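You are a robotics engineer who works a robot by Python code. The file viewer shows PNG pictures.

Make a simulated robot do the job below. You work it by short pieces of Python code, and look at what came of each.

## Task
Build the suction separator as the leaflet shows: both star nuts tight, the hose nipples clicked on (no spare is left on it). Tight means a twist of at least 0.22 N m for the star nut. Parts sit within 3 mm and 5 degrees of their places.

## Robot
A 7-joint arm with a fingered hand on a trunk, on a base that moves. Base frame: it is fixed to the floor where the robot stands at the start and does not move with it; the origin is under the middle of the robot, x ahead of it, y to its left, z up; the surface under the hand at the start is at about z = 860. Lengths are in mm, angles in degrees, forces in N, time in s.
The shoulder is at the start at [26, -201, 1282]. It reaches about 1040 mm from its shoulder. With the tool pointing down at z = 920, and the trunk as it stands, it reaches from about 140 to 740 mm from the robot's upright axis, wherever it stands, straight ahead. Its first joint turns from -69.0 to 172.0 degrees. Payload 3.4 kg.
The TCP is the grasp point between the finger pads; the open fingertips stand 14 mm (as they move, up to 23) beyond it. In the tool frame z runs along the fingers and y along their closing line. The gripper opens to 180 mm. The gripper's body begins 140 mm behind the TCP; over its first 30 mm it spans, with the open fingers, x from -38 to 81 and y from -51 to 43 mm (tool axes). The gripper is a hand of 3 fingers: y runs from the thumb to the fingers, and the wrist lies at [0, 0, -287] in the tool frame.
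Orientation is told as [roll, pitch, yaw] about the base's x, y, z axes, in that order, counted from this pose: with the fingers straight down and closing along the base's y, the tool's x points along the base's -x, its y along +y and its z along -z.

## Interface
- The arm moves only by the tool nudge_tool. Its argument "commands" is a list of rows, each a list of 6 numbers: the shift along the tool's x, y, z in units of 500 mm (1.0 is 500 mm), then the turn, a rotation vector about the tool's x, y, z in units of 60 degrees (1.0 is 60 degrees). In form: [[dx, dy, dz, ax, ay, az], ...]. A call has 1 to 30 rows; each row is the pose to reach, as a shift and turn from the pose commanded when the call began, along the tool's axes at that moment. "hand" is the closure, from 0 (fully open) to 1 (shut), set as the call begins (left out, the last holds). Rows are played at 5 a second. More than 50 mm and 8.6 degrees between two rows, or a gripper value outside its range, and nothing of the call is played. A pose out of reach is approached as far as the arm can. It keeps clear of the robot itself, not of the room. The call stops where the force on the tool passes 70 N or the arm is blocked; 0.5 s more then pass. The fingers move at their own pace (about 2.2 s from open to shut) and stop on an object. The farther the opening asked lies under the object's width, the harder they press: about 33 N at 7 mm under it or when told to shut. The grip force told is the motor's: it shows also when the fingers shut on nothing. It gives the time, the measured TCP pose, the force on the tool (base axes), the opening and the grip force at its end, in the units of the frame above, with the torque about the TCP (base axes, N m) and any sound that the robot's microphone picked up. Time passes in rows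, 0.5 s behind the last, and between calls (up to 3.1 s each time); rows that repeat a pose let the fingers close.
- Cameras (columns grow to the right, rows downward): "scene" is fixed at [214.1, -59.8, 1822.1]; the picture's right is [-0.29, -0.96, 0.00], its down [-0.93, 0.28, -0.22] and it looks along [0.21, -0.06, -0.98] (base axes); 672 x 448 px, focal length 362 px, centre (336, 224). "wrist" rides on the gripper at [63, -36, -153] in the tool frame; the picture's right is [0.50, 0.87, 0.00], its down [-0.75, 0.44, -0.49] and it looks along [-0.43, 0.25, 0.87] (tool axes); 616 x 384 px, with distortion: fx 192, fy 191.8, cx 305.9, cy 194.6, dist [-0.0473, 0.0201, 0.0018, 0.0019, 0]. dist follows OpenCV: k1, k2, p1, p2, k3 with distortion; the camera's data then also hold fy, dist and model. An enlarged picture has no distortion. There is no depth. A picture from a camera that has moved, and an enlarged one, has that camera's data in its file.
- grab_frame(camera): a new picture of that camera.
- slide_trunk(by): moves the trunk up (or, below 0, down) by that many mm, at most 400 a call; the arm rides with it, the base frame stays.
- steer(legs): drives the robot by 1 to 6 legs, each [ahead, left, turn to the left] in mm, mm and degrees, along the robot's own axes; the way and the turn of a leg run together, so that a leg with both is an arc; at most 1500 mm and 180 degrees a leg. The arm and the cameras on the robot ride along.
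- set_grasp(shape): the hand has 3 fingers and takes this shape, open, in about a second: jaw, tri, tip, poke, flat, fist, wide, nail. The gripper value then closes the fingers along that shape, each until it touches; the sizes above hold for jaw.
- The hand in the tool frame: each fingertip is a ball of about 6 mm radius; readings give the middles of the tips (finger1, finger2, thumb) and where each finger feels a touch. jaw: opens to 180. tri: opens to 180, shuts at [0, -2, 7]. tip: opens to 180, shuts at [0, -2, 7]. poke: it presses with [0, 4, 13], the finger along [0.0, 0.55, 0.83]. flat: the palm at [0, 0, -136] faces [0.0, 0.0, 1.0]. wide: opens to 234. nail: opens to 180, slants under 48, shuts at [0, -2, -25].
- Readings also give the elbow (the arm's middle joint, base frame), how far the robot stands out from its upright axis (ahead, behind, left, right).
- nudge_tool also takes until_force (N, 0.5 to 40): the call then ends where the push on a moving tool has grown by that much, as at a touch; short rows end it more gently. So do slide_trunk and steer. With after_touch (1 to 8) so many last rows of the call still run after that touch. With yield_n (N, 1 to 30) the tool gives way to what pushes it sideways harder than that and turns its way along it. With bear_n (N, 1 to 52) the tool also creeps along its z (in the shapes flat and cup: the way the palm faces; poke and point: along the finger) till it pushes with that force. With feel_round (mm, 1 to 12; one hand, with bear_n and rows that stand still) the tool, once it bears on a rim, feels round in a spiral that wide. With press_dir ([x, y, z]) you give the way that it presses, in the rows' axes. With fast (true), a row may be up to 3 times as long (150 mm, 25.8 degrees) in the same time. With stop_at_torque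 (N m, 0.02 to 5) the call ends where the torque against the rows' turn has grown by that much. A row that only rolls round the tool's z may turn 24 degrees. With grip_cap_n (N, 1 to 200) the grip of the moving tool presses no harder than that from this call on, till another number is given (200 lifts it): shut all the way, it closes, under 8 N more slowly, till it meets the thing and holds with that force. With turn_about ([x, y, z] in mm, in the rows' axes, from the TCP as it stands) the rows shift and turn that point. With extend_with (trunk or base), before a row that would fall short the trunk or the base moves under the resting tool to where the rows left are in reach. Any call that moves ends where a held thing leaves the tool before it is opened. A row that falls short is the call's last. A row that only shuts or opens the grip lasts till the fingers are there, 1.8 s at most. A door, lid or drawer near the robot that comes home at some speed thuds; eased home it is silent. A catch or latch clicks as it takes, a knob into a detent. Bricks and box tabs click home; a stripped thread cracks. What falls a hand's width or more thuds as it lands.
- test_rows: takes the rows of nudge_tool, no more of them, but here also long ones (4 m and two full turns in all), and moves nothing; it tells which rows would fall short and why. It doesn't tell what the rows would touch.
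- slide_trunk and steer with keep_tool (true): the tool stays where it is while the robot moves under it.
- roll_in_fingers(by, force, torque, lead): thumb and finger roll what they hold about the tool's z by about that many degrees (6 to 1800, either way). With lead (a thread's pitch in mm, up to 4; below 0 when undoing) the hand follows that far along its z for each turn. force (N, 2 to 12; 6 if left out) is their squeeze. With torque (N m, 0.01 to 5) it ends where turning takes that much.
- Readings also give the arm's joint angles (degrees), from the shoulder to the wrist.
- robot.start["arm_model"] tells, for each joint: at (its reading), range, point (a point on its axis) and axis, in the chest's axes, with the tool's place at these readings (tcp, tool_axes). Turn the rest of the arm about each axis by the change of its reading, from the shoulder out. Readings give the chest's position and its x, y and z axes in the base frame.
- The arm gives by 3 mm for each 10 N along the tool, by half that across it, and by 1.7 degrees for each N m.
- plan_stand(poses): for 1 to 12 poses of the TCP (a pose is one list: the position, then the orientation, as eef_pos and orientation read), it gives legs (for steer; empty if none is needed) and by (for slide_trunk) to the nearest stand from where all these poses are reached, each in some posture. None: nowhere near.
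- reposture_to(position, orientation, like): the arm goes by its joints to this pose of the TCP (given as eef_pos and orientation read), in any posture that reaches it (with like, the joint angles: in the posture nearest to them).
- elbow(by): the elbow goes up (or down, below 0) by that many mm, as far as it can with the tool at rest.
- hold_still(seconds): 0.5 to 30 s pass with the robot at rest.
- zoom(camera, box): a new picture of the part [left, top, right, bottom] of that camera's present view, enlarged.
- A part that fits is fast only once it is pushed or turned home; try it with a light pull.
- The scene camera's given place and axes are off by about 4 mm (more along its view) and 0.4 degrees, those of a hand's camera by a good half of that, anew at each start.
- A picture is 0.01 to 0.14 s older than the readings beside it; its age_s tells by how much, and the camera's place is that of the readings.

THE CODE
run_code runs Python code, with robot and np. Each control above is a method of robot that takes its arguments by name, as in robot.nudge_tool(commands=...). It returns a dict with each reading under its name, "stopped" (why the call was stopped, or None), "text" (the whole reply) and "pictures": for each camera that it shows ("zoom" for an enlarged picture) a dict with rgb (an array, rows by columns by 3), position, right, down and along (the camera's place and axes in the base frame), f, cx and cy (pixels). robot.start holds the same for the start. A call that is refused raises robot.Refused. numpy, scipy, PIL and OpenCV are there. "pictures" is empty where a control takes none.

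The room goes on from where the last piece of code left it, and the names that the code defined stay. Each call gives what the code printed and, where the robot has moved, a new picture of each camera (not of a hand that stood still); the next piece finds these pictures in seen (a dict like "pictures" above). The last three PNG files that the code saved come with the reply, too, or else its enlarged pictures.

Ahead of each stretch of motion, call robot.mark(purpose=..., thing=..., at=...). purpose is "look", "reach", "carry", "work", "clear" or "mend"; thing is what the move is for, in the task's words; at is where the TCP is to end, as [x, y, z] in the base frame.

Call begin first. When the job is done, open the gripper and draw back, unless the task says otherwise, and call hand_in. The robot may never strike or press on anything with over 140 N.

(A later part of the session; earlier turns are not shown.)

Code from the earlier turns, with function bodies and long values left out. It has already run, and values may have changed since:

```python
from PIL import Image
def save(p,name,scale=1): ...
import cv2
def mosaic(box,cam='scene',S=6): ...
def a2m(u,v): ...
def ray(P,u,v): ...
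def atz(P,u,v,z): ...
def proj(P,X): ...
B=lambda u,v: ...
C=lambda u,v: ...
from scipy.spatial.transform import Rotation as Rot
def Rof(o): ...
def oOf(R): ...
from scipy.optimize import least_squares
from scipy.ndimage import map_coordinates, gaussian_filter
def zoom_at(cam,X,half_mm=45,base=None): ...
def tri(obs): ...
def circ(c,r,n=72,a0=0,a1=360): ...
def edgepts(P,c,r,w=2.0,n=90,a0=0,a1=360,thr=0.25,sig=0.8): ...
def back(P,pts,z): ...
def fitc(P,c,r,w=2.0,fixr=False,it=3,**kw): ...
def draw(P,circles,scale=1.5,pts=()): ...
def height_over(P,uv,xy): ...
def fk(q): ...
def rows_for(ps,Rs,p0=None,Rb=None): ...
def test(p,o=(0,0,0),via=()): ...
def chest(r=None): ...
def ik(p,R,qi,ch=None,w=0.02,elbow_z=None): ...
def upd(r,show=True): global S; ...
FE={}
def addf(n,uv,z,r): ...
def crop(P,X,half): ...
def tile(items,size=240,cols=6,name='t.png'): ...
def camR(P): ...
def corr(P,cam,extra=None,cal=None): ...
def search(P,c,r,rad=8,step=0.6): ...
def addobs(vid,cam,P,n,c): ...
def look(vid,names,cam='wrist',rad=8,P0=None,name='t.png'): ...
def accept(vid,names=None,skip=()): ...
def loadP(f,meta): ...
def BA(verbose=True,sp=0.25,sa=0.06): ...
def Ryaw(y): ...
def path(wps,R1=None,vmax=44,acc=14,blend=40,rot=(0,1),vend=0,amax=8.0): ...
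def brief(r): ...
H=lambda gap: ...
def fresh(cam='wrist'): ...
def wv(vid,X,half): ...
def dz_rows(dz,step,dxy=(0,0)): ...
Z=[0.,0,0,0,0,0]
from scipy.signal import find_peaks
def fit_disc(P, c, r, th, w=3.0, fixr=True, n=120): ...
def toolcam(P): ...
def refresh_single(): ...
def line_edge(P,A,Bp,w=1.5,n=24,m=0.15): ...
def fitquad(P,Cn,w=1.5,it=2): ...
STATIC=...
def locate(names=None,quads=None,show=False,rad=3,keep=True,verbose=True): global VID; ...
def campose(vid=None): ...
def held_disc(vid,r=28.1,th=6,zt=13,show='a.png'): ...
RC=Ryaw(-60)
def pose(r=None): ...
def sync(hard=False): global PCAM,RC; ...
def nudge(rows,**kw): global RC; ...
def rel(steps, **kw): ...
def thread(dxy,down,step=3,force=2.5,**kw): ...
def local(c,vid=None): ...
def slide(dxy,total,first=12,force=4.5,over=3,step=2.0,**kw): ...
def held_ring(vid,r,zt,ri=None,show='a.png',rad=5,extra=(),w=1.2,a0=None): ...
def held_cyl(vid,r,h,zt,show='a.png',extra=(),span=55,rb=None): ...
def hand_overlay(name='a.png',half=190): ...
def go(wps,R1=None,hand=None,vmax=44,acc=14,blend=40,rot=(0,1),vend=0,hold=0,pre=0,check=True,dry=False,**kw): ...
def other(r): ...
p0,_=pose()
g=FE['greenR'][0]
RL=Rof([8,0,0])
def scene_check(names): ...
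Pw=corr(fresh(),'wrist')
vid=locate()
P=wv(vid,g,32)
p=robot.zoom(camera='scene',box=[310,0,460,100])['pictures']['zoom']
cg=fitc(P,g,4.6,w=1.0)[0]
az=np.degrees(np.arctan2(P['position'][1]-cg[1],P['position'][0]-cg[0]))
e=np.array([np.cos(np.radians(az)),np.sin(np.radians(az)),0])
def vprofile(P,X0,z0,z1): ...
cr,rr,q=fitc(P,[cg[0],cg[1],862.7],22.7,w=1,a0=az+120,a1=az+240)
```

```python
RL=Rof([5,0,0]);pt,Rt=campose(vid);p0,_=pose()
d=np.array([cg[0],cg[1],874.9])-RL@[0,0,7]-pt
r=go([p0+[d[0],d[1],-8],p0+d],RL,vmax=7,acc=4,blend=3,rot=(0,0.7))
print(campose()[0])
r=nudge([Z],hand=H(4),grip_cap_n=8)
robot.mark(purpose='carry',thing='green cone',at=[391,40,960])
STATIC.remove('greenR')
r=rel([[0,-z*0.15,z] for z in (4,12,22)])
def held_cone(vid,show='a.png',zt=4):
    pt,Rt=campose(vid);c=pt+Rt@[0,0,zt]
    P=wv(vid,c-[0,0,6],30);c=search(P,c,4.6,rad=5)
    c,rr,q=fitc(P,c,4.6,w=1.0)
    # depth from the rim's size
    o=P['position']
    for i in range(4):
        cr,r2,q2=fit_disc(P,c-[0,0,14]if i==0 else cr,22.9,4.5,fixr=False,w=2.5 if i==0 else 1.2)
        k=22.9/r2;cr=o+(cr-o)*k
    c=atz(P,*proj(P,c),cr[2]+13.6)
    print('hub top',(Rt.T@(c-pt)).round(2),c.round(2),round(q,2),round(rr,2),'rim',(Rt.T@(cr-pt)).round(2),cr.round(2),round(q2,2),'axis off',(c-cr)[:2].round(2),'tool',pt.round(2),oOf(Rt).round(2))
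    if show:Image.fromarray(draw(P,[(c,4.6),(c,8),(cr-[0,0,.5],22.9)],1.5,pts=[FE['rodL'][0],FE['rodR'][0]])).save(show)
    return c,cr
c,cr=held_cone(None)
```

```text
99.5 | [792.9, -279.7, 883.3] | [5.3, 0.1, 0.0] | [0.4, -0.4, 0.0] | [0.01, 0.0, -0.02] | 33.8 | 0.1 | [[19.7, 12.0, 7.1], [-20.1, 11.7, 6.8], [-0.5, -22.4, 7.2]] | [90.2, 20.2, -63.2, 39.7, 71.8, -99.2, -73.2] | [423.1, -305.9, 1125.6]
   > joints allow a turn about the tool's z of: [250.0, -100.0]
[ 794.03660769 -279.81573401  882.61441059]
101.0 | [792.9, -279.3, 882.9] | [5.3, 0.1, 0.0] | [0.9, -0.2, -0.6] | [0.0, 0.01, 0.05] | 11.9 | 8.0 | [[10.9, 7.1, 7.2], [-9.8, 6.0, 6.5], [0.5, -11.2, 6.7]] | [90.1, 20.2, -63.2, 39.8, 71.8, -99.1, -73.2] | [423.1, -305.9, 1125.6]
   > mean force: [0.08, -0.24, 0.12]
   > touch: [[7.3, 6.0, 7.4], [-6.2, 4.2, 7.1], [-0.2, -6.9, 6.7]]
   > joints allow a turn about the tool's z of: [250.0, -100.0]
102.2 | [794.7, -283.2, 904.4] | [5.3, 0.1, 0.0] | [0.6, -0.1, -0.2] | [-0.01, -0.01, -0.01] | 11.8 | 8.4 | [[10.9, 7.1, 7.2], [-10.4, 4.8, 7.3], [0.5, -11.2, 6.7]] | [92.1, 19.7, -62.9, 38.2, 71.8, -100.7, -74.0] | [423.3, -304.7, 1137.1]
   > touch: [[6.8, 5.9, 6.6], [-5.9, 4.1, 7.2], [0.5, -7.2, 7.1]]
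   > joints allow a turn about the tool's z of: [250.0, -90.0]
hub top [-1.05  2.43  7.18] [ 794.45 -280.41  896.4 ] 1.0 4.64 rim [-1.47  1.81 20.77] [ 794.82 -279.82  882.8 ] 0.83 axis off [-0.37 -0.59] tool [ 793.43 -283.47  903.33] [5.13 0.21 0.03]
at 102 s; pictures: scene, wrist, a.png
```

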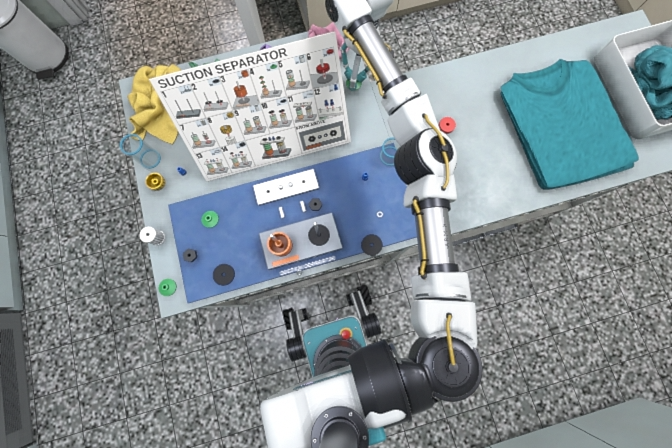

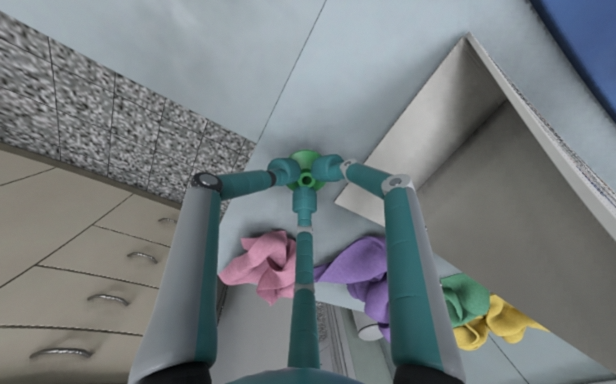

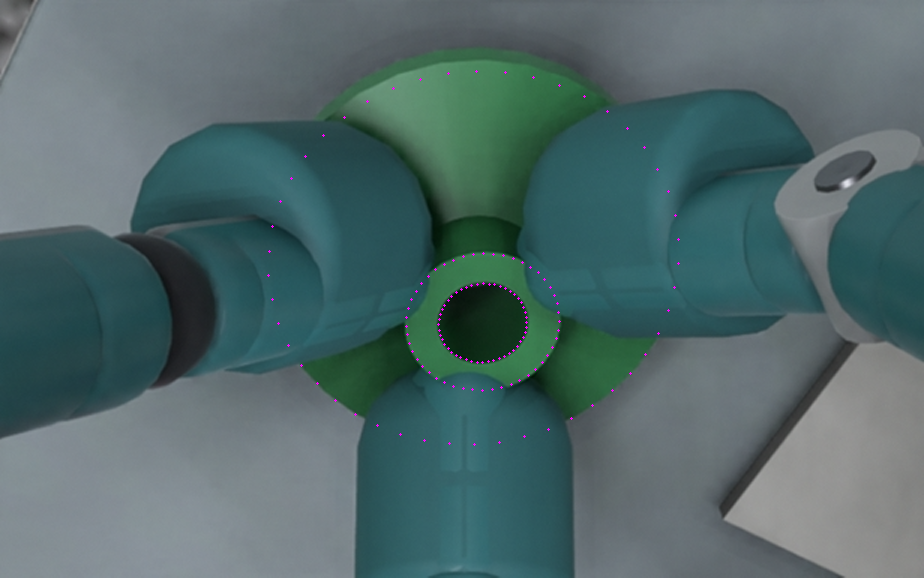

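```python
from scipy.ndimage import binary_dilation
def fingermask(im):
    r,g,b=[gaussian_filter(im[...,k].astype(float),1.5) for k in range(3)]
    m=((g-r)>0.28*g)&((b-r)>0.28*g)&(np.abs(g-b)<0.17*g+2)&(g>22)
    return binary_dilation(m,iterations=3)
def axes_of(t):
    return Rot.from_rotvec([t[0],t[1],0],degrees=True).as_matrix()
def model_pts(P,c,t,model,n=90):
    R=axes_of(t);a=np.radians(np.linspace(0,360,n,endpoint=False));e=np.stack([np.cos(a),np.sin(a),0*a],1)
    L=[];Ln=[];ids=[]
    cam=R.T@(P['position']-c)
    for k,(z,r,mode) in enumerate(model):
        pts=e*r+[0,0,z];v=cam-pts;v[:,2]=0;v/=np.linalg.norm(v,axis=1,keepdims=True);f=(v*e).sum(1)
        m={'all':f>-2,'near':f>0.25,'far':f<-0.25}[mode]
        L.append(pts[m]);Ln.append(np.stack([-e[m,1],e[m,0],0*e[m,0]],1));ids+= [k]*m.sum()
    return np.vstack(L),np.vstack(Ln),np.array(ids)
def fit_model(P,c,model,t=(0,0),ws=(1.5,1.0,0.6,0.5),tsig=3.0,zprior=None,mask=True,n=120):
    im=P['rgb'].astype(np.float32);ims=[gaussian_filter(im[...,k],0.8) for k in range(3)]
    fm=fingermask(P['rgb']) if mask else np.zeros(im.shape[:2],bool)
    x=np.r_[c,t].astype(float);t0=np.array(t,float);Hh,W=im.shape[:2]
    for w in ws:
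        L,T,ids=model_pts(P,x[:3],x[3:],model,n);R=axes_of(x[3:])
        X=x[:3]+L@R.T;uv=proj(P,X);tg=proj(P,X+0.1*T@R.T)-uv;tg/=np.linalg.norm(tg,axis=1,keepdims=True);nn=np.stack([tg[:,1],-tg[:,0]],1)
        k=P['f']/((x[:3]-P['position'])@P['along']);s=np.linspace(-w,w,41)*k
        U=uv[:,None]+s[None,:,None]*nn[:,None]
        prof=np.stack([map_coordinates(i,[U[...,1],U[...,0]],order=1,mode='nearest') for i in ims],-1)
        g=gaussian_filter(np.linalg.norm(np.gradient(prof,axis=1),axis=-1),(0,1.0))/(s[1]-s[0])
        j=g[:,2:-2].argmax(1)+2;ii=np.arange(len(j));gm=g[ii,j];den=np.minimum(g[ii,j-1]-2*gm+g[ii,j+1],-1e-9)
        o=s[j]+np.clip(0.5*(g[ii,j-1]-g[ii,j+1])/den,-1,1)*(s[1]-s[0]);E=uv+o[:,None]*nn
        ins=(E[:,0]>2)&(E[:,0]<W-3)&(E[:,1]>2)&(E[:,1]<Hh-3)
        Ei=np.clip(E.round().astype(int),0,[W-1,Hh-1])
        ok=ins&(j>2)&(j<38)&(gm>2.0)&~fm[Ei[:,1],Ei[:,0]]
        def f(y):
            r=((proj(P,y[:3]+L[ok]@axes_of(y[3:]).T)-E[ok])*nn[ok]).sum(1)/k/0.08
            r=r/np.sqrt(np.sqrt(1+(r/1.5)**2))/(1+(r/8)**2)**0.2
            return np.r_[r*0.4,(y[3:]-t0)/tsig,[] if zprior is None else [(y[2]-zprior[0])/zprior[1]]]
        sol=least_squares(f,x);x=sol.x
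    r=((proj(P,x[:3]+L@axes_of(x[3:]).T)-E)*nn).sum(1)/k
    info={f'{model[i][0]}/{model[i][1]}':(int((ok&(ids==i)&(np.abs(r)<0.2)).sum()),round(float(np.median(r[ok&(ids==i)])),2) if (ok&(ids==i)).any() else None) for i in range(len(model))}
    sd=np.sqrt(np.diag(np.linalg.inv(sol.jac.T@sol.jac)))
    return x[:3],x[3:],info,sd
def draw_model(P,c,t,model,scale=1.5,pts=()):
    im=draw(P,[],scale,pts);L,_,_=model_pts(P,c,t,model,60)
    for u,v in proj(P,c+L@axes_of(t).T):cv2.circle(im,(int(round((u+.5)*scale-.5)),int(round((v+.5)*scale-.5))),1,(255,0,255),-1)
    return im
MODEL={'cone':dict(h=18,sr=4.6,half=30,m=[(0,4.6,'all'),(0,7.95,'all'),(-8.8,7.95,'near'),(-14,22.9,'all'),(-18,22.9,'near')])}
def held(name,vid,zt,t=(0,0),show='a.png',c0=None,rad=5,**kw):
    M=MODEL[name];pt,Rt=campose(vid);c=pt+Rt@[0,0,zt] if c0 is None else np.array(c0,float)
    P=wv(vid,c-[0,0,M['h']/3],M['half'])
    if rad:c=search(P,c,M['sr'],rad=rad,step=0.4)
    c,t,info,sd=fit_model(P,c,M['m'],t,**kw)
    cb=c+axes_of(t)@[0,0,-M['h']]
    print(name,'top',(Rt.T@(c-pt)).round(2),c.round(2),'bot',cb.round(2),'tilt',t.round(2),'sd',sd.round(2),info,'tool',pt.round(2),oOf(Rt).round(2))
    if show:Image.fromarray(draw_model(P,c,t,M['m'],pts=[FE['rodL'][0],FE['rodR'][0]])).save(show)
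    return c,cb,t
c,cb,t=held('cone',None,5)
```

```text
cone top [0.23 1.63 4.1 ] [ 793.18 -281.48  899.39] bot [ 793.11 -281.2   881.4 ] tilt [0.91 0.22] sd [0.07 0.06 0.18 0.17 0.18] {'0/4.6': (120, 0.03), '0/7.95': (51, 0.02), '-8.8/7.95': (20, 0.06), '-14/22.9': (46, -0.02), '-18/22.9': (30, -0.04)} tool [ 793.43 -283.47  903.33] [5.13 0.21 0.03]
at 102 s; pictures: a.png
```

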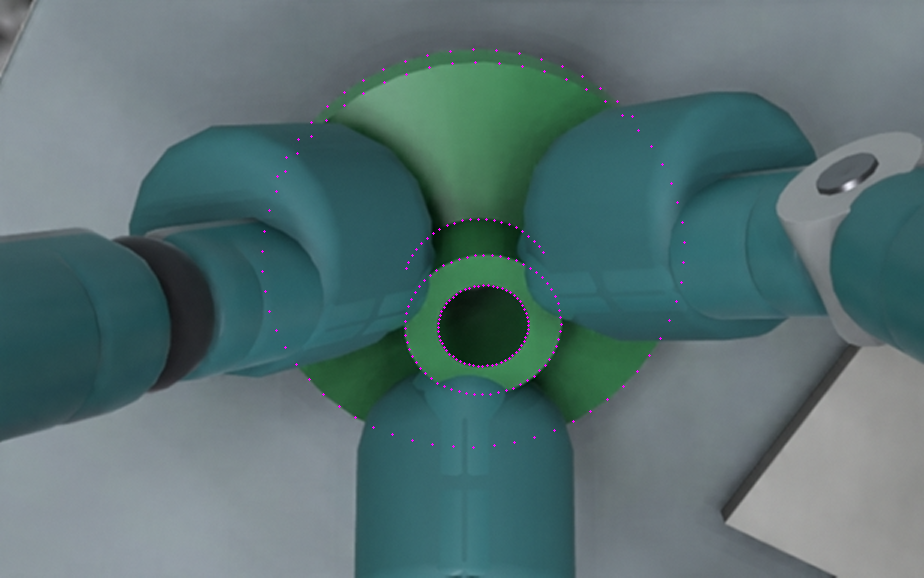

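```python
def plan_place(cb,t,rod,yaw,gap=4,vid=None):
    pt,Rt=campose(vid);hb=Rt.T@(cb-pt)
    Ru=axes_of(t).T@RC
    y0=oOf(Ru)[2];R1=Rot.from_euler('z',yaw-y0,degrees=True).as_matrix()@Ru
    tgt=FE[rod][0] if isinstance(rod,str) else np.array(rod,float)
    return tgt+[0,0,gap]-R1@hb,R1,(hb,Rt.T@axes_of(t)[:,2])
def tilt_of(ax): return np.degrees(np.array([-ax[1],ax[0]]))
tg,R1,(hb,ax)=plan_place(cb,t,'rodL',-60);print(tg,oOf(R1))
r=go([[770,-300,935],[715,-330,945]],None,vmax=25,acc=9,blend=25)
r=other(robot.slide_trunk(by=130))
r=go([[480,-90,1115],tg+[0,0,30],tg],R1,vmax=42,acc=10,blend=[80,20],rot=(0,0.8))
vid=locate();c,cb,t=held('cone',vid,4,t=tilt_of(campose(vid)[1]@ax));print(FE['rodL'][0]-cb)
```

```text
[ 389.30664616   38.64106671 1064.03255869] [  4.21318251  -0.12398153 -60.        ]
104.7 | [714.7, -329.5, 945.9] | [5.3, 0.1, 0.0] | [0.7, 1.0, -0.3] | [0.0, 0.04, -0.01] | 12.2 | 7.8 | [[10.9, 7.1, 7.2], [-8.7, 6.3, 7.3], [0.5, -11.2, 6.7]] | [91.1, 40.5, -65.9, 71.8, 83.7, -105.7, -60.0] | [364.9, -430.0, 1135.5]
   > touch: [[6.5, 5.7, 6.7], [-6.4, 3.5, 6.9], [-0.4, -7.3, 7.1]]
   > joints allow a turn about the tool's z of: [230.0, -110.0]
107.1 | [716.9, -330.6, 1074.4] | [5.2, -0.2, 0.1] | [-0.3, -0.2, 1.0] | [0.0, -0.02, 0.0] | 12.1 | 5.8 | [[10.9, 7.1, 7.2], [-8.7, 6.3, 7.3], [-1.1, -12.3, 7.5]] | [78.7, 30.2, -47.3, 60.9, 65.5, -112.7, -68.1] | [364.0, -372.4, 1233.5]
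   > touch: [[7.9, 5.7, 6.8], [-6.1, 3.8, 7.6], [0.7, -6.4, 7.1]]
   base [-0.9, -0.9, 0.0] chest [10.8, -5.7, 1287.8] [-391.0, 151.0]
111.2 | [387.4, 37.6, 1064.8] | [4.1, -0.1, -60.1] | [-0.7, -0.6, 0.6] | [-0.02, 0.02, -0.02] | 12.9 | 6.0 | [[11.8, 6.0, 6.7], [-8.9, 4.6, 7.5], [-1.2, -10.9, 6.5]] | [92.9, 24.7, -80.1, 133.1, 94.4, -96.1, 78.7] | [387.1, -333.0, 1303.6]
   > touch: [[8.8, 4.6, 7.4], [-5.8, 4.3, 6.7], [1.4, -7.7, 6.2]]
   > joints allow a turn about the tool's z of: [90.0, -250.0]
w19 [ 0.48  0.81  0.26 -0.05  0.1  -0.06] {'rodR': 0.7, 'plateHL': 0.4, 'nipR': 0.3, 'nipL': 0.3, 'greenM': 0.4, 'yellow': 0.3, 'filter': 0.7, 'lab0': 0.5, 'lab1': 0.3, 'lab2': 0.4, 'lab3': 0.3}
cone top [0.76 1.31 3.38] [ 387.77   39.19 1060.57] bot [ 388.34   39.18 1042.58] tilt [-0.02 -1.8 ] sd [0.12 0.05 0.25 0.27 0.33] {'0/4.6': (96, 0.01), '0/7.95': (53, -0.0), '-8.8/7.95': (21, 0.05), '-14/22.9': (28, -0.02), '-18/22.9': (26, -0.01)} tool [ 386.81   37.77 1063.85] [ 4.070e+00 -4.000e-02 -6.005e+01]
[ 2.54333915  0.58040936 -4.51745194]
at 111 s; pictures: scene, wrist, a.png
```

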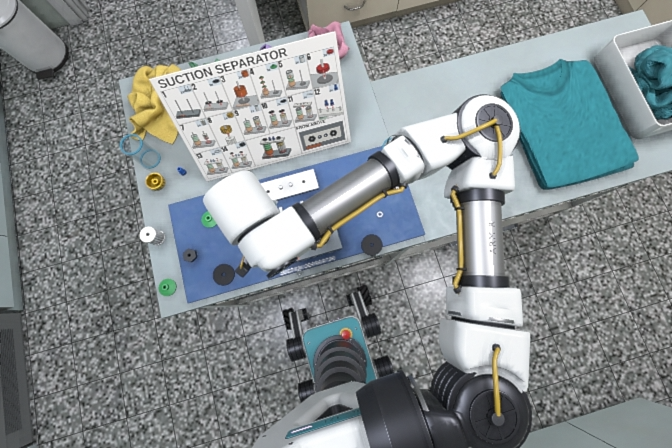

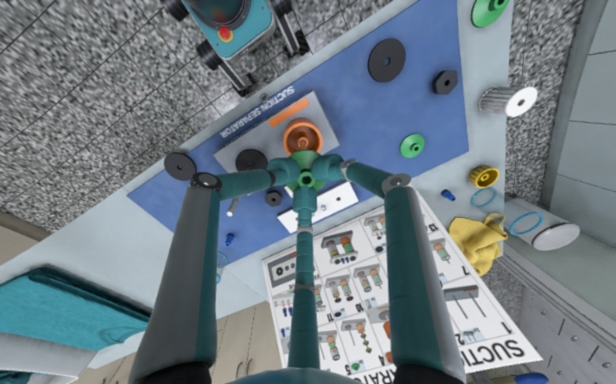

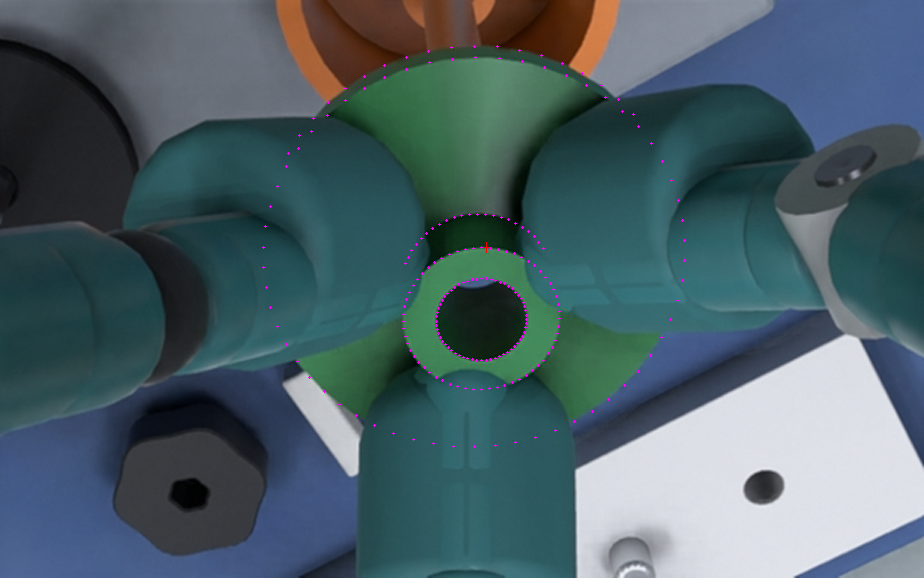

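```python
def insert(cb,t,rod,seat,vid,first=30,step=2.5,force=5.5,over=4,fix=1.0,dxy=(0,0),**kw):
    pt,Rt=campose(vid);p0,Rb=pose()
    tgt=FE[rod][0] if isinstance(rod,str) else np.array(rod,float)
    Rd=axes_of(np.array(t)*fix).T;R1=Rd@Rb
    # shift of the TCP that puts the part's bottom on the axis, at its present height
    d=np.array([tgt[0]+dxy[0],tgt[1]+dxy[1],cb[2]])-(pt+Rd@(cb-pt))
    total=cb[2]-seat
    zs=[0.0,0.5]+list(np.arange(step,min(first,total+over)+.01,step))
    if total-4>zs[-1]:
        n=int(np.ceil((total-4-zs[-1])/15));zs+=list(np.linspace(zs[-1],total-4,n+1)[1:])
    while zs[-1]<total+over-0.01:zs.append(min(zs[-1]+2,total+over))
    print('shift',d.round(2),'rows',len(zs))
    return nudge(rows_for([p0+d-[0,0,z] for z in zs],[R1]*len(zs)),until_force=force,**kw)
r=insert(cb,t,'rodL',937.9,vid,force=5)
vid=locate();c,cb,t=held('cone',vid,4);print(FE['rodL'][0]-cb)
```

```text
shift [3.21 0.57 0.04] rows 23
113.1 | [391.4, 38.8, 1057.8] | [2.5, 0.7, -60.1] | [-1.6, 0.0, 0.0] | [0.01, 0.05, 0.0] | 12.6 | 8.1 | [[10.9, 6.0, 6.7], [-8.9, 4.6, 7.5], [-1.2, -10.9, 6.5]] | [92.2, 24.5, -80.3, 131.2, 95.0, -95.9, 77.1] | [389.4, -331.3, 1297.8]
   > touch: [[6.5, 4.8, 6.4], [-5.8, 2.7, 6.8], [0.0, -7.5, 8.2]]
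   > joints allow a turn about the tool's z of: [90.0, -240.0]
   > stopped in row 7: the force on the tool changed by as much as was asked; the commanded pose now lies on the row's line, as far along as the tool got
w20 [-0.46  0.37  0.1  -0.01  0.01  0.01] {'rodR': 0.4, 'plateHL': 0.2, 'nipR': 0.3, 'nipL': 0.2, 'greenM': 0.3, 'yellow': 0.3, 'filter': 0.6, 'lab0': 0.7, 'lab1': 0.4, 'lab2': 0.3, 'lab3': 0.3}
cone top [0.36 0.9  3.37] [ 391.45   40.36 1055.42] bot [ 391.64   40.35 1037.42] tilt [-0.  -0.6] sd [0.12 0.06 0.27 0.35 0.33] {'0/4.6': (98, 0.01), '0/7.95': (50, -0.01), '-8.8/7.95': (21, 0.06), '-14/22.9': (25, -0.02), '-18/22.9': (27, -0.01)} tool [ 390.73   39.48 1058.74] [  2.62   0.79 -60.06]
[-0.75286653 -0.59022655  0.63999403]
at 113 s; pictures: scene, wrist, a.png
```

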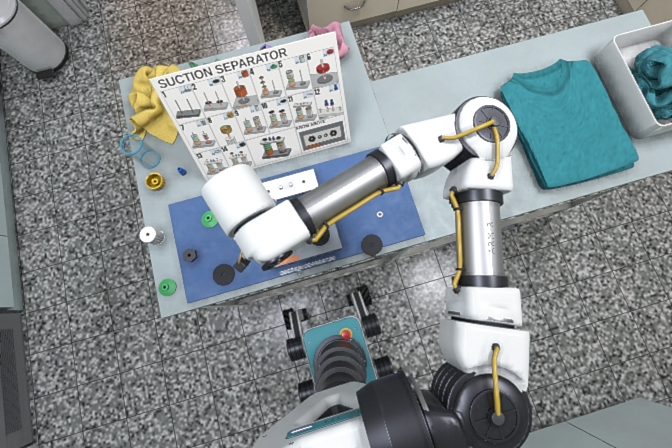

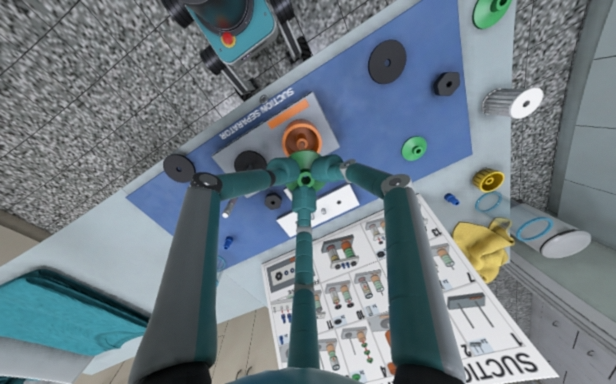

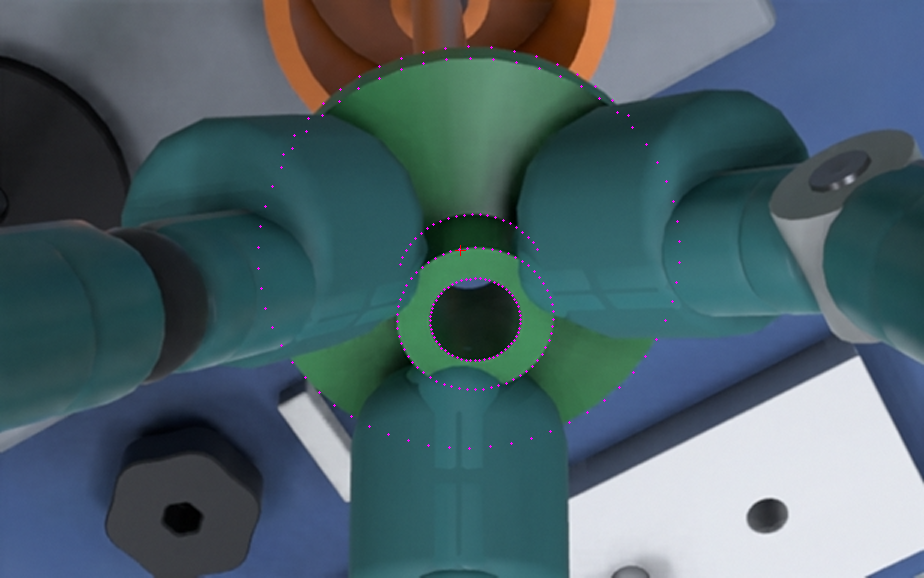

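```python
r=insert(cb,t,'rodL',937.9,vid,force=5,fix=0,first=26,step=2.0)
vid=locate();c,cb,t=held('cone',vid,4);print(FE['rodL'][0]-cb)
```

```text
shift [-0.75 -0.59  0.  ] rows 24
120.3 | [391.2, 38.7, 960.1] | [2.6, 0.7, -60.1] | [-1.7, -1.3, 0.6] | [0.0, -0.03, -0.01] | 12.7 | 8.1 | [[10.9, 6.0, 6.7], [-8.9, 4.6, 7.5], [-1.2, -10.9, 6.5]] | [83.0, 25.1, -89.8, 131.6, 80.0, -91.3, 76.4] | [384.9, -335.5, 1233.8]
   > touch: [[6.5, 4.5, 7.4], [-6.1, 4.0, 8.7], [0.2, -7.3, 7.8]]
   > joints allow a turn about the tool's z of: [100.0, -250.0]
   > stopped in row 24: the force on the tool changed by as much as was asked; the commanded pose now lies on the row's line, as far along as the tool got
w21 [-0.06  0.1  -0.23 -0.04  0.09  0.03] {'plateHL': 0.6, 'washR': 0.2, 'nipL': 0.3, 'greenM': 0.3, 'yellow': 0.6, 'lab0': 0.2, 'lab1': 0.2, 'lab2': 0.2, 'lab3': 0.3}
cone top [ 5.07 -2.12 -2.16] [386.11  42.38 961.58] bot [387.53  42.01 943.64] tilt [-1.19 -4.53] sd [0.1  0.08 0.26 0.3  0.22] {'0/4.6': (27, 0.02), '0/7.95': (24, 0.02), '-8.8/7.95': (2, 0.08), '-14/22.9': (50, 0.01), '-18/22.9': (2, -0.31)} tool [390.55  39.12 959.46] [  2.62   0.74 -60.06]
[ 3.3481023  -2.24596809 94.42065731]
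at 120 s; pictures: scene, wrist, a.png
```

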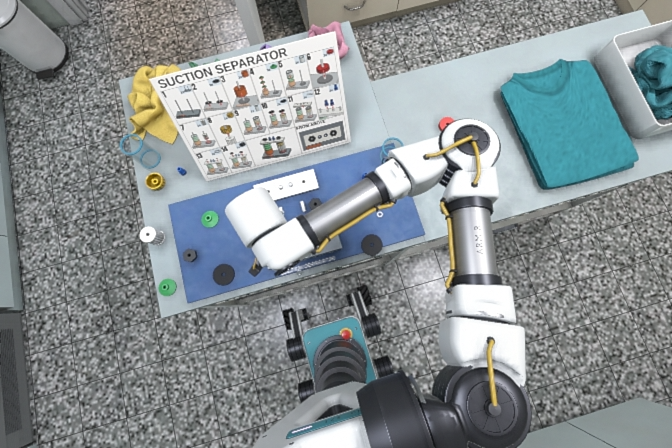

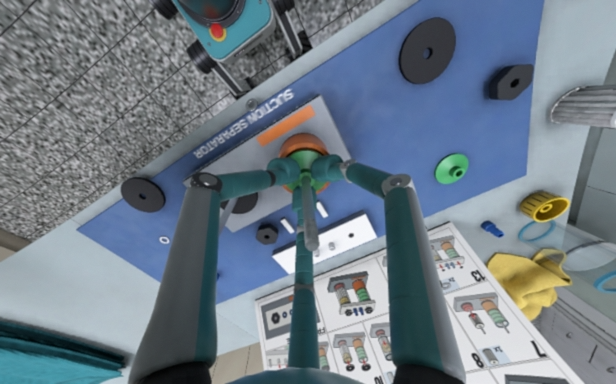

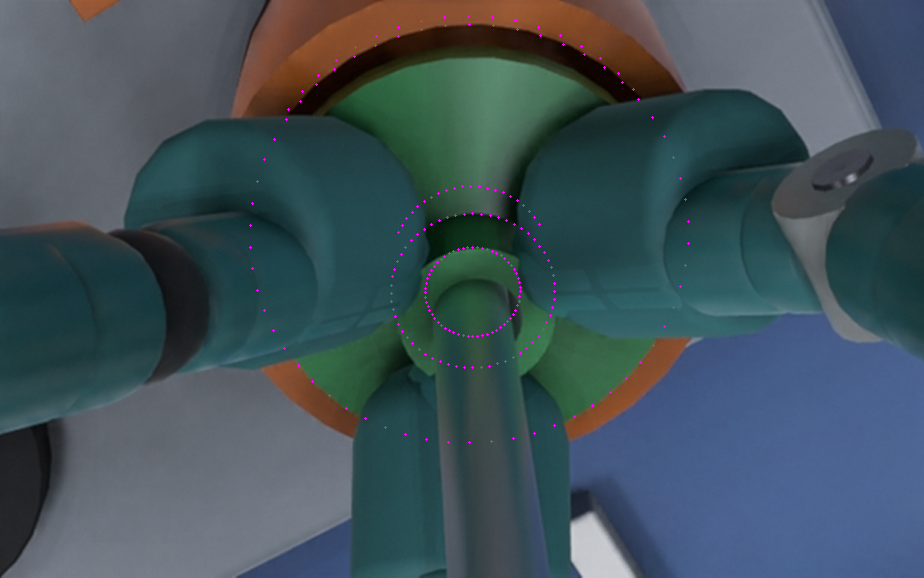

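```python
g=FE['greenM'][0];p0,_=pose()
robot.mark(purpose='clear',thing='green cone',at=[391,39,1065])
R1=Ryaw(-60)
r=go([[p0[0],p0[1],1095],[g[0]-20,g[1]-25,1030],[g[0],g[1],906]],R1,hand=H(36),vmax=40,acc=12,blend=[40,70],rot=(0.3,0.9),pre=1)
robot.mark(purpose='reach',thing='second green cone',at=[float(g[0]),float(g[1]),888])
vid=locate();c,cb,t=held('cone',vid,0,c0=g,tsig=0.1)
```

```text
125.2 | [521.6, 210.6, 904.9] | [0.3, 0.1, -60.1] | [-0.8, -0.5, -1.0] | [0.0, -0.01, 0.0] | 36.2 | 0.0 | [[21.2, 11.0, 6.8], [-20.9, 11.5, 7.1], [-0.3, -24.0, 6.8]] | [81.6, -4.4, -93.4, 82.3, 80.7, -85.9, 57.4] | [397.6, -137.1, 1221.5]
   > joints allow a turn about the tool's z of: [130.0, -230.0]
w22 [ 0.61 -1.2   0.7   0.06 -0.04 -0.01] {'nipR': 0.1, 'greenM': 1.0, 'yellow': 0.3, 'filter': 0.3}
cone top [-0.8   0.23 18.98] [520.65 210.01 886.35] bot [520.65 210.01 868.35] tilt [ 0. -0.] sd [0.12 0.07 0.33 0.1  0.1 ] {'0/4.6': (95, 0.02), '0/7.95': (115, -0.01), '-8.8/7.95': (47, -0.01), '-14/22.9': (0, None), '-18/22.9': (0, None)} tool [520.   210.47 905.33] [  0.29   0.24 -60.12]
at 125 s; pictures: scene, wrist, a.png
```

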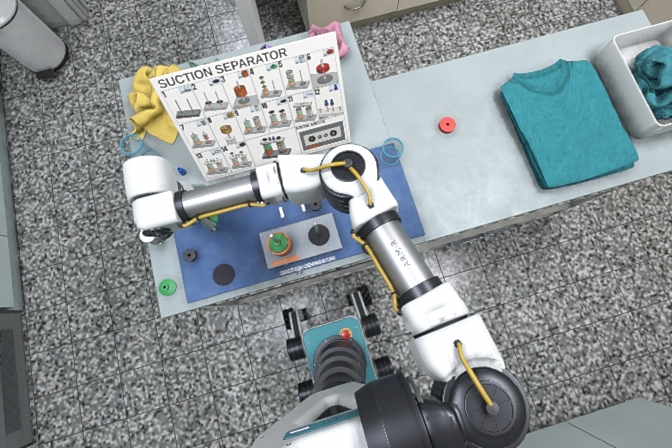

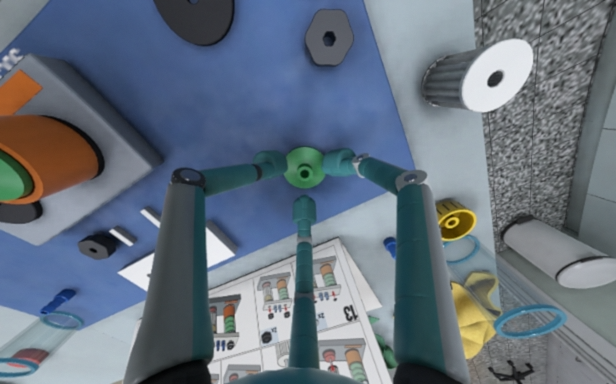

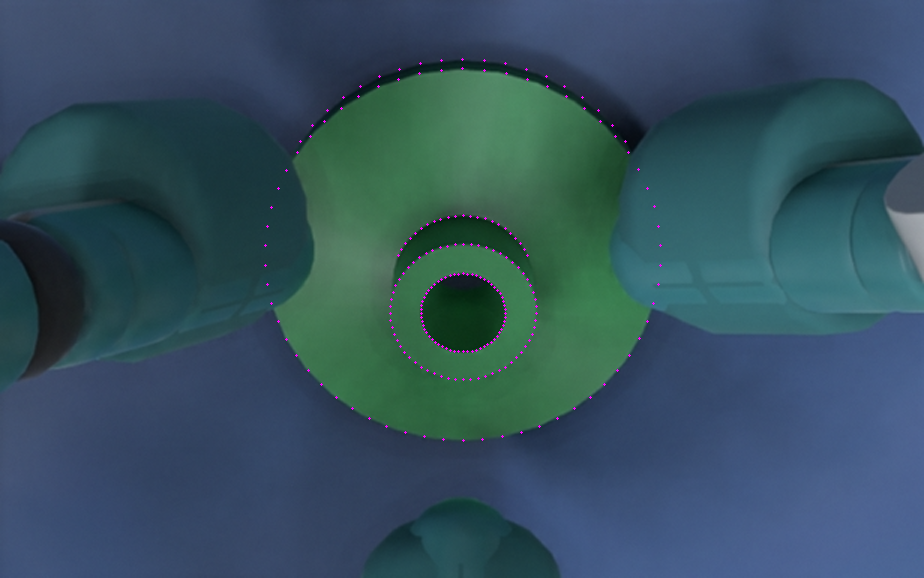

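```python
from scipy.ndimage import binary_opening
def fingermask(im):
    r,g,b=[gaussian_filter(im[...,k].astype(float),1.5) for k in range(3)]
    m=((g-r)>0.28*g)&((b-r)>0.28*g)&(np.abs(g-b)<0.17*g+2)&(g>22)
    return binary_dilation(binary_opening(m,iterations=4),iterations=3)
def down_to(c,zt,vid,vmax=8):
    pt,Rt=campose(vid);p0,_=pose();d=c-(pt+Rt@[0,0,zt])
    return go([p0+[d[0],d[1],d[2]*0.35],p0+d],None,vmax=vmax,acc=4,blend=3,check=False)
r=down_to(c,3.2,vid)
r=nudge([Z],hand=H(4),grip_cap_n=8)
robot.mark(purpose='carry',thing='second green cone',at=[391,40,978])
STATIC.remove('greenM')
r=rel([[0,0,z] for z in (4,12,22)])
c,cb,t=held('cone',None,4)
```

```text
126.5 | [522.1, 208.8, 889.4] | [-0.1, 0.0, -60.1] | [0.1, 0.5, -0.1] | [0.0, 0.02, -0.01] | 36.2 | 0.0 | [[21.2, 11.0, 6.8], [-20.9, 11.5, 7.1], [-0.3, -24.0, 6.8]] | [80.3, -4.9, -94.3, 80.8, 79.8, -85.2, 56.7] | [398.0, -136.8, 1216.3]
   > joints allow a turn about the tool's z of: [120.0, -220.0]
128.1 | [522.7, 208.1, 890.2] | [0.0, 0.0, -60.1] | [0.1, 0.0, 1.9] | [0.03, 0.02, 0.0] | 13.1 | 7.4 | [[11.1, 5.9, 7.0], [-8.4, 5.5, 6.1], [0.3, -11.8, 7.6]] | [80.4, -4.8, -94.2, 80.9, 79.8, -85.2, 56.6] | [401.6, -134.9, 1218.2]
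   > mean force: [0.25, 0.14, 0.77]
   > touch: [[9.1, 3.9, 8.5], [-4.7, 2.9, 8.5], [-0.1, -8.5, 6.6]]
   > joints allow a turn about the tool's z of: [120.0, -220.0]
129.2 | [521.1, 208.2, 912.0] | [0.0, 0.0, -60.1] | [0.2, 0.5, -0.6] | [-0.02, 0.04, 0.01] | 13.6 | 5.9 | [[11.7, 7.7, 6.5], [-9.0, 5.4, 6.8], [-0.1, -11.8, 6.1]] | [81.8, -4.5, -92.7, 82.1, 80.9, -87.0, 57.2] | [400.0, -138.7, 1223.9]
   > touch: [[8.2, 4.3, 8.1], [-5.6, 2.4, 7.9], [1.3, -7.4, 6.6]]
   > joints allow a turn about the tool's z of: [130.0, -230.0]
cone top [1.19 0.08 3.45] [521.29 208.72 908.46] bot [520.98 208.2  890.47] tilt [-1.65  0.96] sd [0.09 0.05 0.22 0.21 0.18] {'0/4.6': (120, 0.03), '0/7.95': (50, 0.01), '-8.8/7.95': (24, 0.04), '-14/22.9': (29, -0.04), '-18/22.9': (15, -0.02)} tool [521.81 207.65 911.92] [-3.000e-02 -1.300e-01 -6.016e+01]
at 129 s; pictures: scene, wrist, a.png
```

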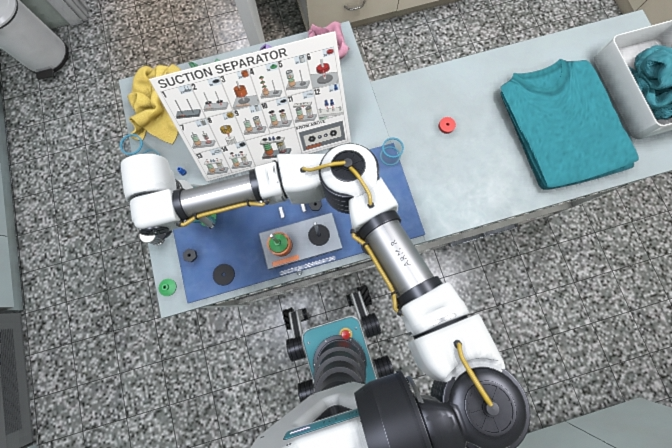

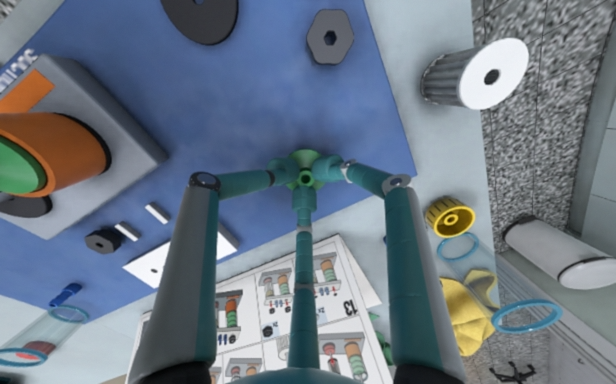

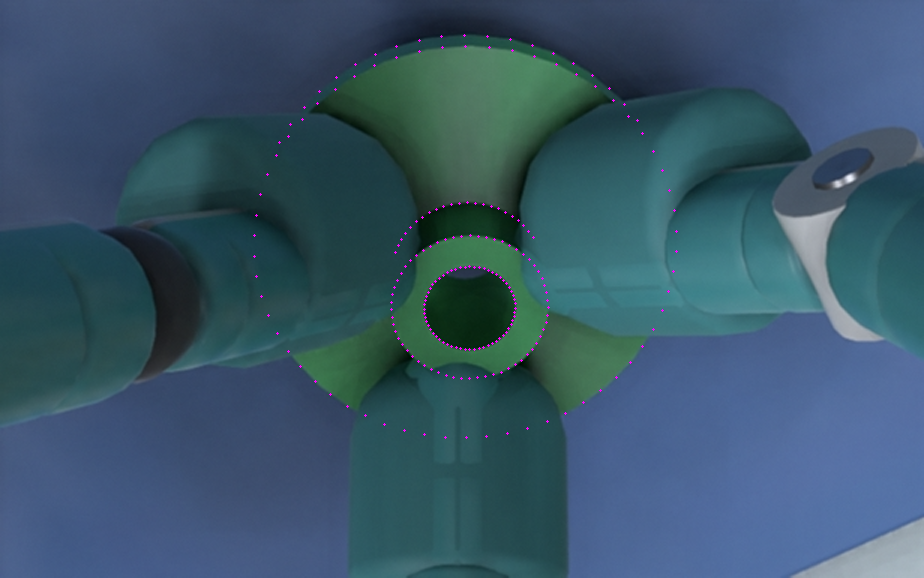

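```python
tg,R1,(hb,ax)=plan_place(cb,t,'rodL',-60)
r=go([[500,185,1040],tg+[25,30,45],tg+[0,0,22],tg],R1,vmax=40,acc=10,blend=[70,25,12],rot=(0,0.8))
vid=locate();c,cb,t=held('cone',vid,4,t=tilt_of(campose(vid)[1]@ax));print(FE['rodL'][0]-cb)
```

```text
132.4 | [391.7, 38.6, 1062.4] | [1.7, 1.2, -60.1] | [-0.3, -0.3, 0.3] | [0.0, 0.02, 0.0] | 12.7 | 7.7 | [[11.7, 7.7, 6.5], [-8.5, 4.9, 7.1], [0.0, -10.8, 5.4]] | [91.6, 24.1, -78.3, 130.1, 96.7, -97.6, 76.6] | [389.5, -329.8, 1293.3]
   > touch: [[7.1, 4.8, 7.1], [-4.6, 3.5, 8.0], [0.8, -6.9, 6.0]]
   > joints allow a turn about the tool's z of: [100.0, -240.0]
w23 [ 0.18  0.32 -0.07 -0.03  0.    0.01] {'rodR': 0.1, 'plateHL': 0.0, 'nipR': 0.1, 'nipL': 0.2, 'yellow': 0.1, 'filter': 0.2, 'lab0': 0.3, 'lab1': 0.1, 'lab2': 0.3, 'lab3': 0.4}
cone top [1.25 0.48 3.83] [ 390.49   40.65 1059.86] bot [ 390.14   40.57 1041.86] tilt [-0.26  1.1 ] sd [0.08 0.04 0.2  0.22 0.17] {'0/4.6': (114, 0.03), '0/7.95': (49, 0.02), '-8.8/7.95': (21, 0.06), '-14/22.9': (41, -0.02), '-18/22.9': (31, -0.03)} tool [ 390.64   39.2  1063.66] [  1.55   1.12 -60.11]
[ 0.7417927  -0.8014536  -3.80175359]
at 132 s; pictures: scene, wrist, a.png
```

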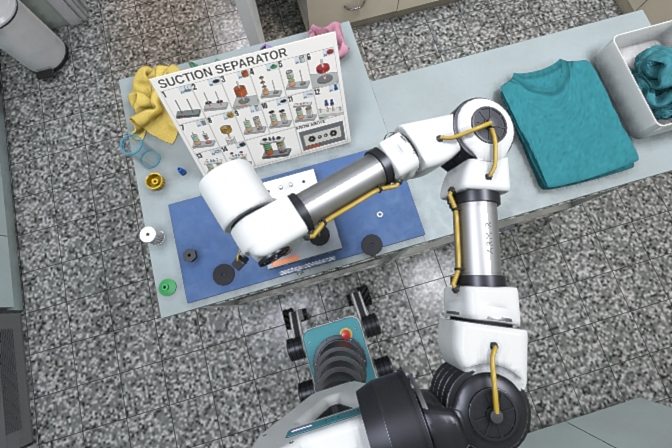

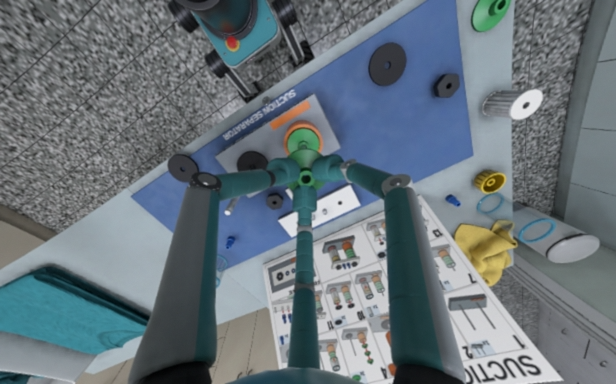

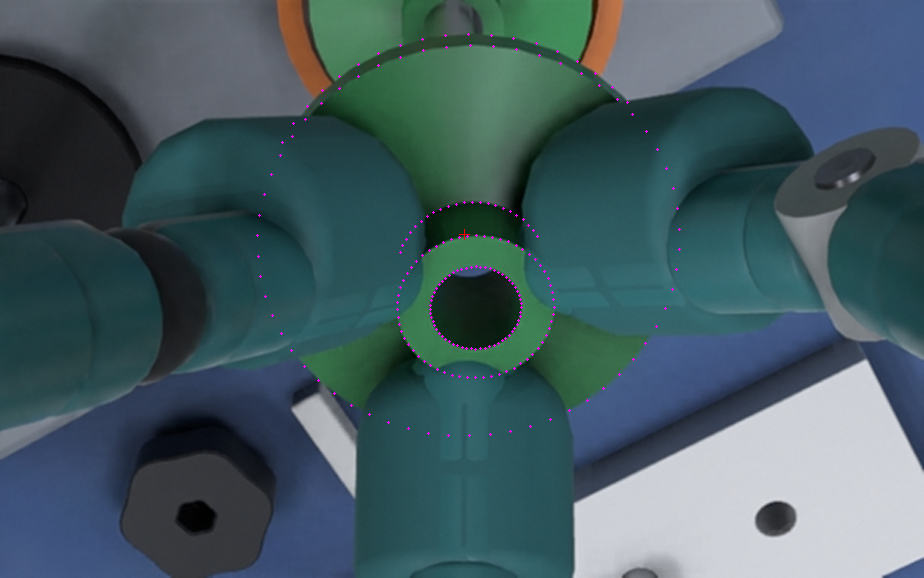

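```python
r=insert(cb,t,'rodL',955.9,vid,force=5.5,fix=0.5,first=30,step=2.5)
vid=locate();print('tool',campose(vid)[0])
if campose(vid)[0][2]>1045: c,cb,t=held('cone',vid,4);print(FE['rodL'][0]-cb)
```

```text
shift [ 0.53 -0.85  0.  ] rows 22
135.7 | [392.1, 38.5, 1039.7] | [2.4, 0.9, -60.0] | [-0.5, -0.4, 0.0] | [-0.05, -0.01, 0.02] | 13.7 | 7.8 | [[11.7, 7.7, 6.5], [-8.5, 5.3, 6.7], [0.0, -10.8, 5.4]] | [89.1, 24.7, -81.4, 131.4, 91.6, -95.7, 76.6] | [389.6, -333.3, 1278.7]
   > touch: [[7.3, 5.1, 6.6], [-4.6, 3.7, 8.0], [0.6, -8.4, 5.4]]
   > joints allow a turn about the tool's z of: [90.0, -240.0]
   > stopped in row 14: the force on the tool changed by as much as was asked; the commanded pose now lies on the row's line, as far along as the tool got
w24 [ 1.13 -1.16 -0.29  0.08 -0.01  0.03] {'rodL': 0.7, 'plateHL': 0.3, 'nipR': 0.5, 'nipL': 0.1, 'yellow': 0.4, 'filter': 0.6}
tool [ 391.94284836   38.80995422 1039.44760638]
at 136 s; pictures: scene, wrist, 646_zoom.png, 647_zoom.png, 648_zoom.png
```

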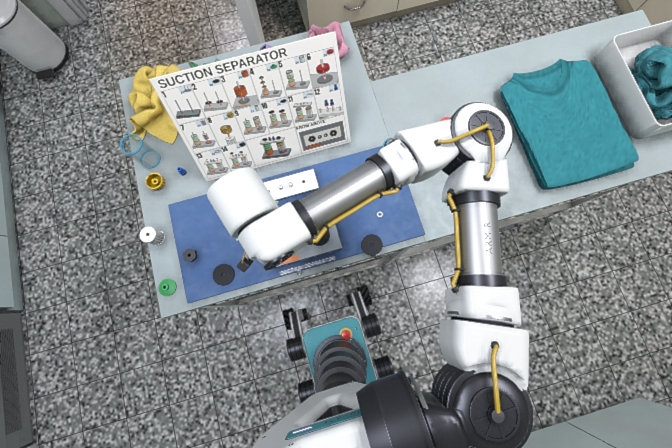

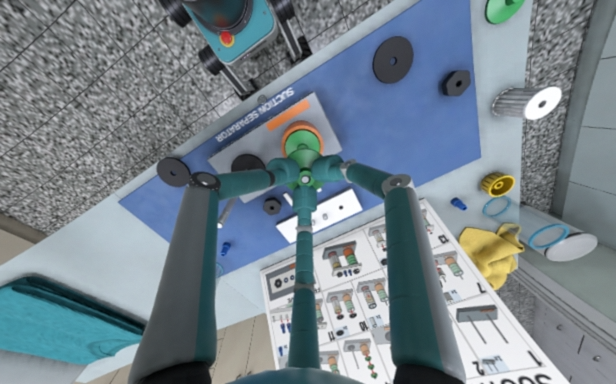

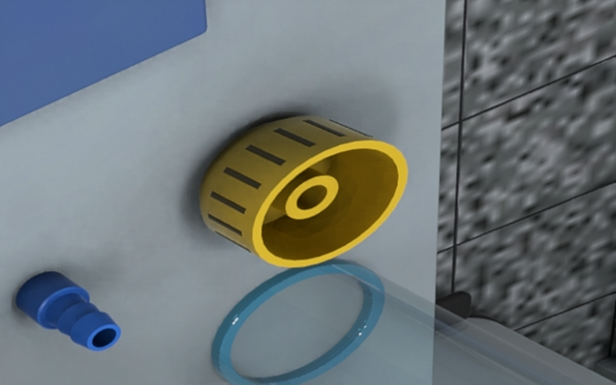

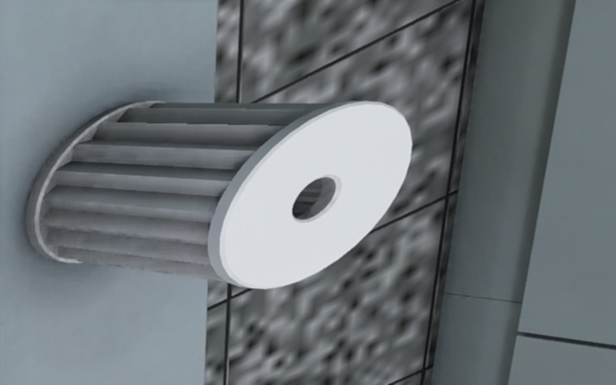

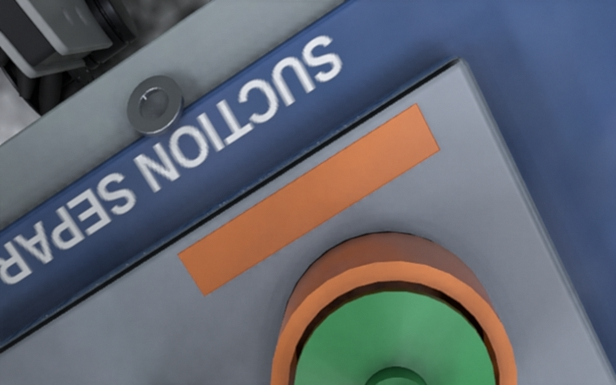

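```python
pt,Rt=campose(vid)
c,cb,t=held('cone',vid,4,c0=pt+Rt@[1.25,0.48,3.8],rad=0,t=(0,0.5),ws=(0.8,0.6,0.5));print(FE['rodL'][0]-cb)
```

```text
cone top [1.1  0.17 3.56] [ 391.65   39.97 1035.91] bot [ 391.42   40.11 1017.92] tilt [0.42 0.7 ] sd [0.08 0.04 0.19 0.21 0.18] {'0/4.6': (103, 0.04), '0/7.95': (46, 0.02), '-8.8/7.95': (22, 0.05), '-14/22.9': (42, -0.02), '-18/22.9': (29, -0.03)} tool [ 391.94   38.81 1039.45] [  2.42   0.97 -60.06]
[-0.54194429 -0.34130319 20.14714767]
at 136 s; pictures: a.png
```

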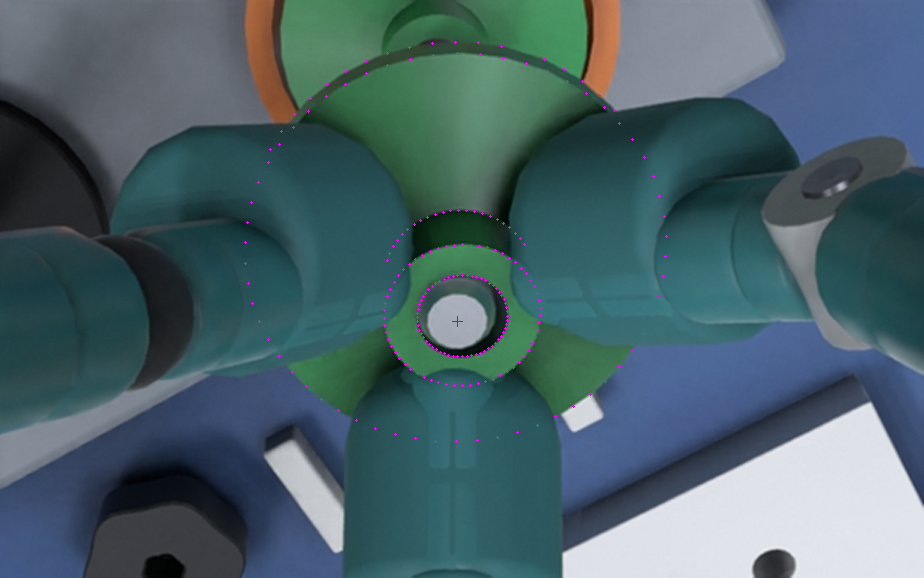

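```python
r=insert(cb,t,'rodL',955.9,vid,force=5.5,fix=0,first=6,step=2,dxy=(-0.1,-0.1))
print('tool',campose()[0])
```

```text
shift [-0.64 -0.44  0.  ] rows 13
140.4 | [391.7, 37.8, 978.5] | [2.5, 0.9, -60.1] | [-0.8, -0.3, 1.2] | [-0.01, -0.01, -0.01] | 12.5 | 8.5 | [[11.7, 7.7, 6.5], [-8.3, 5.4, 6.7], [-0.4, -11.7, 7.4]] | [83.4, 25.2, -87.3, 131.7, 82.2, -92.9, 76.0] | [383.5, -339.0, 1241.0]
   > touch: [[8.5, 5.4, 7.2], [-4.2, 4.5, 7.9], [0.8, -7.7, 6.4]]
   > joints allow a turn about the tool's z of: [100.0, -240.0]
   > stopped in row 13: the force on the tool changed by as much as was asked; the commanded pose now lies on the row's line, as far along as the tool got
tool [390.59175299  37.28209088 977.22635965]
at 140 s; pictures: scene, wrist
```

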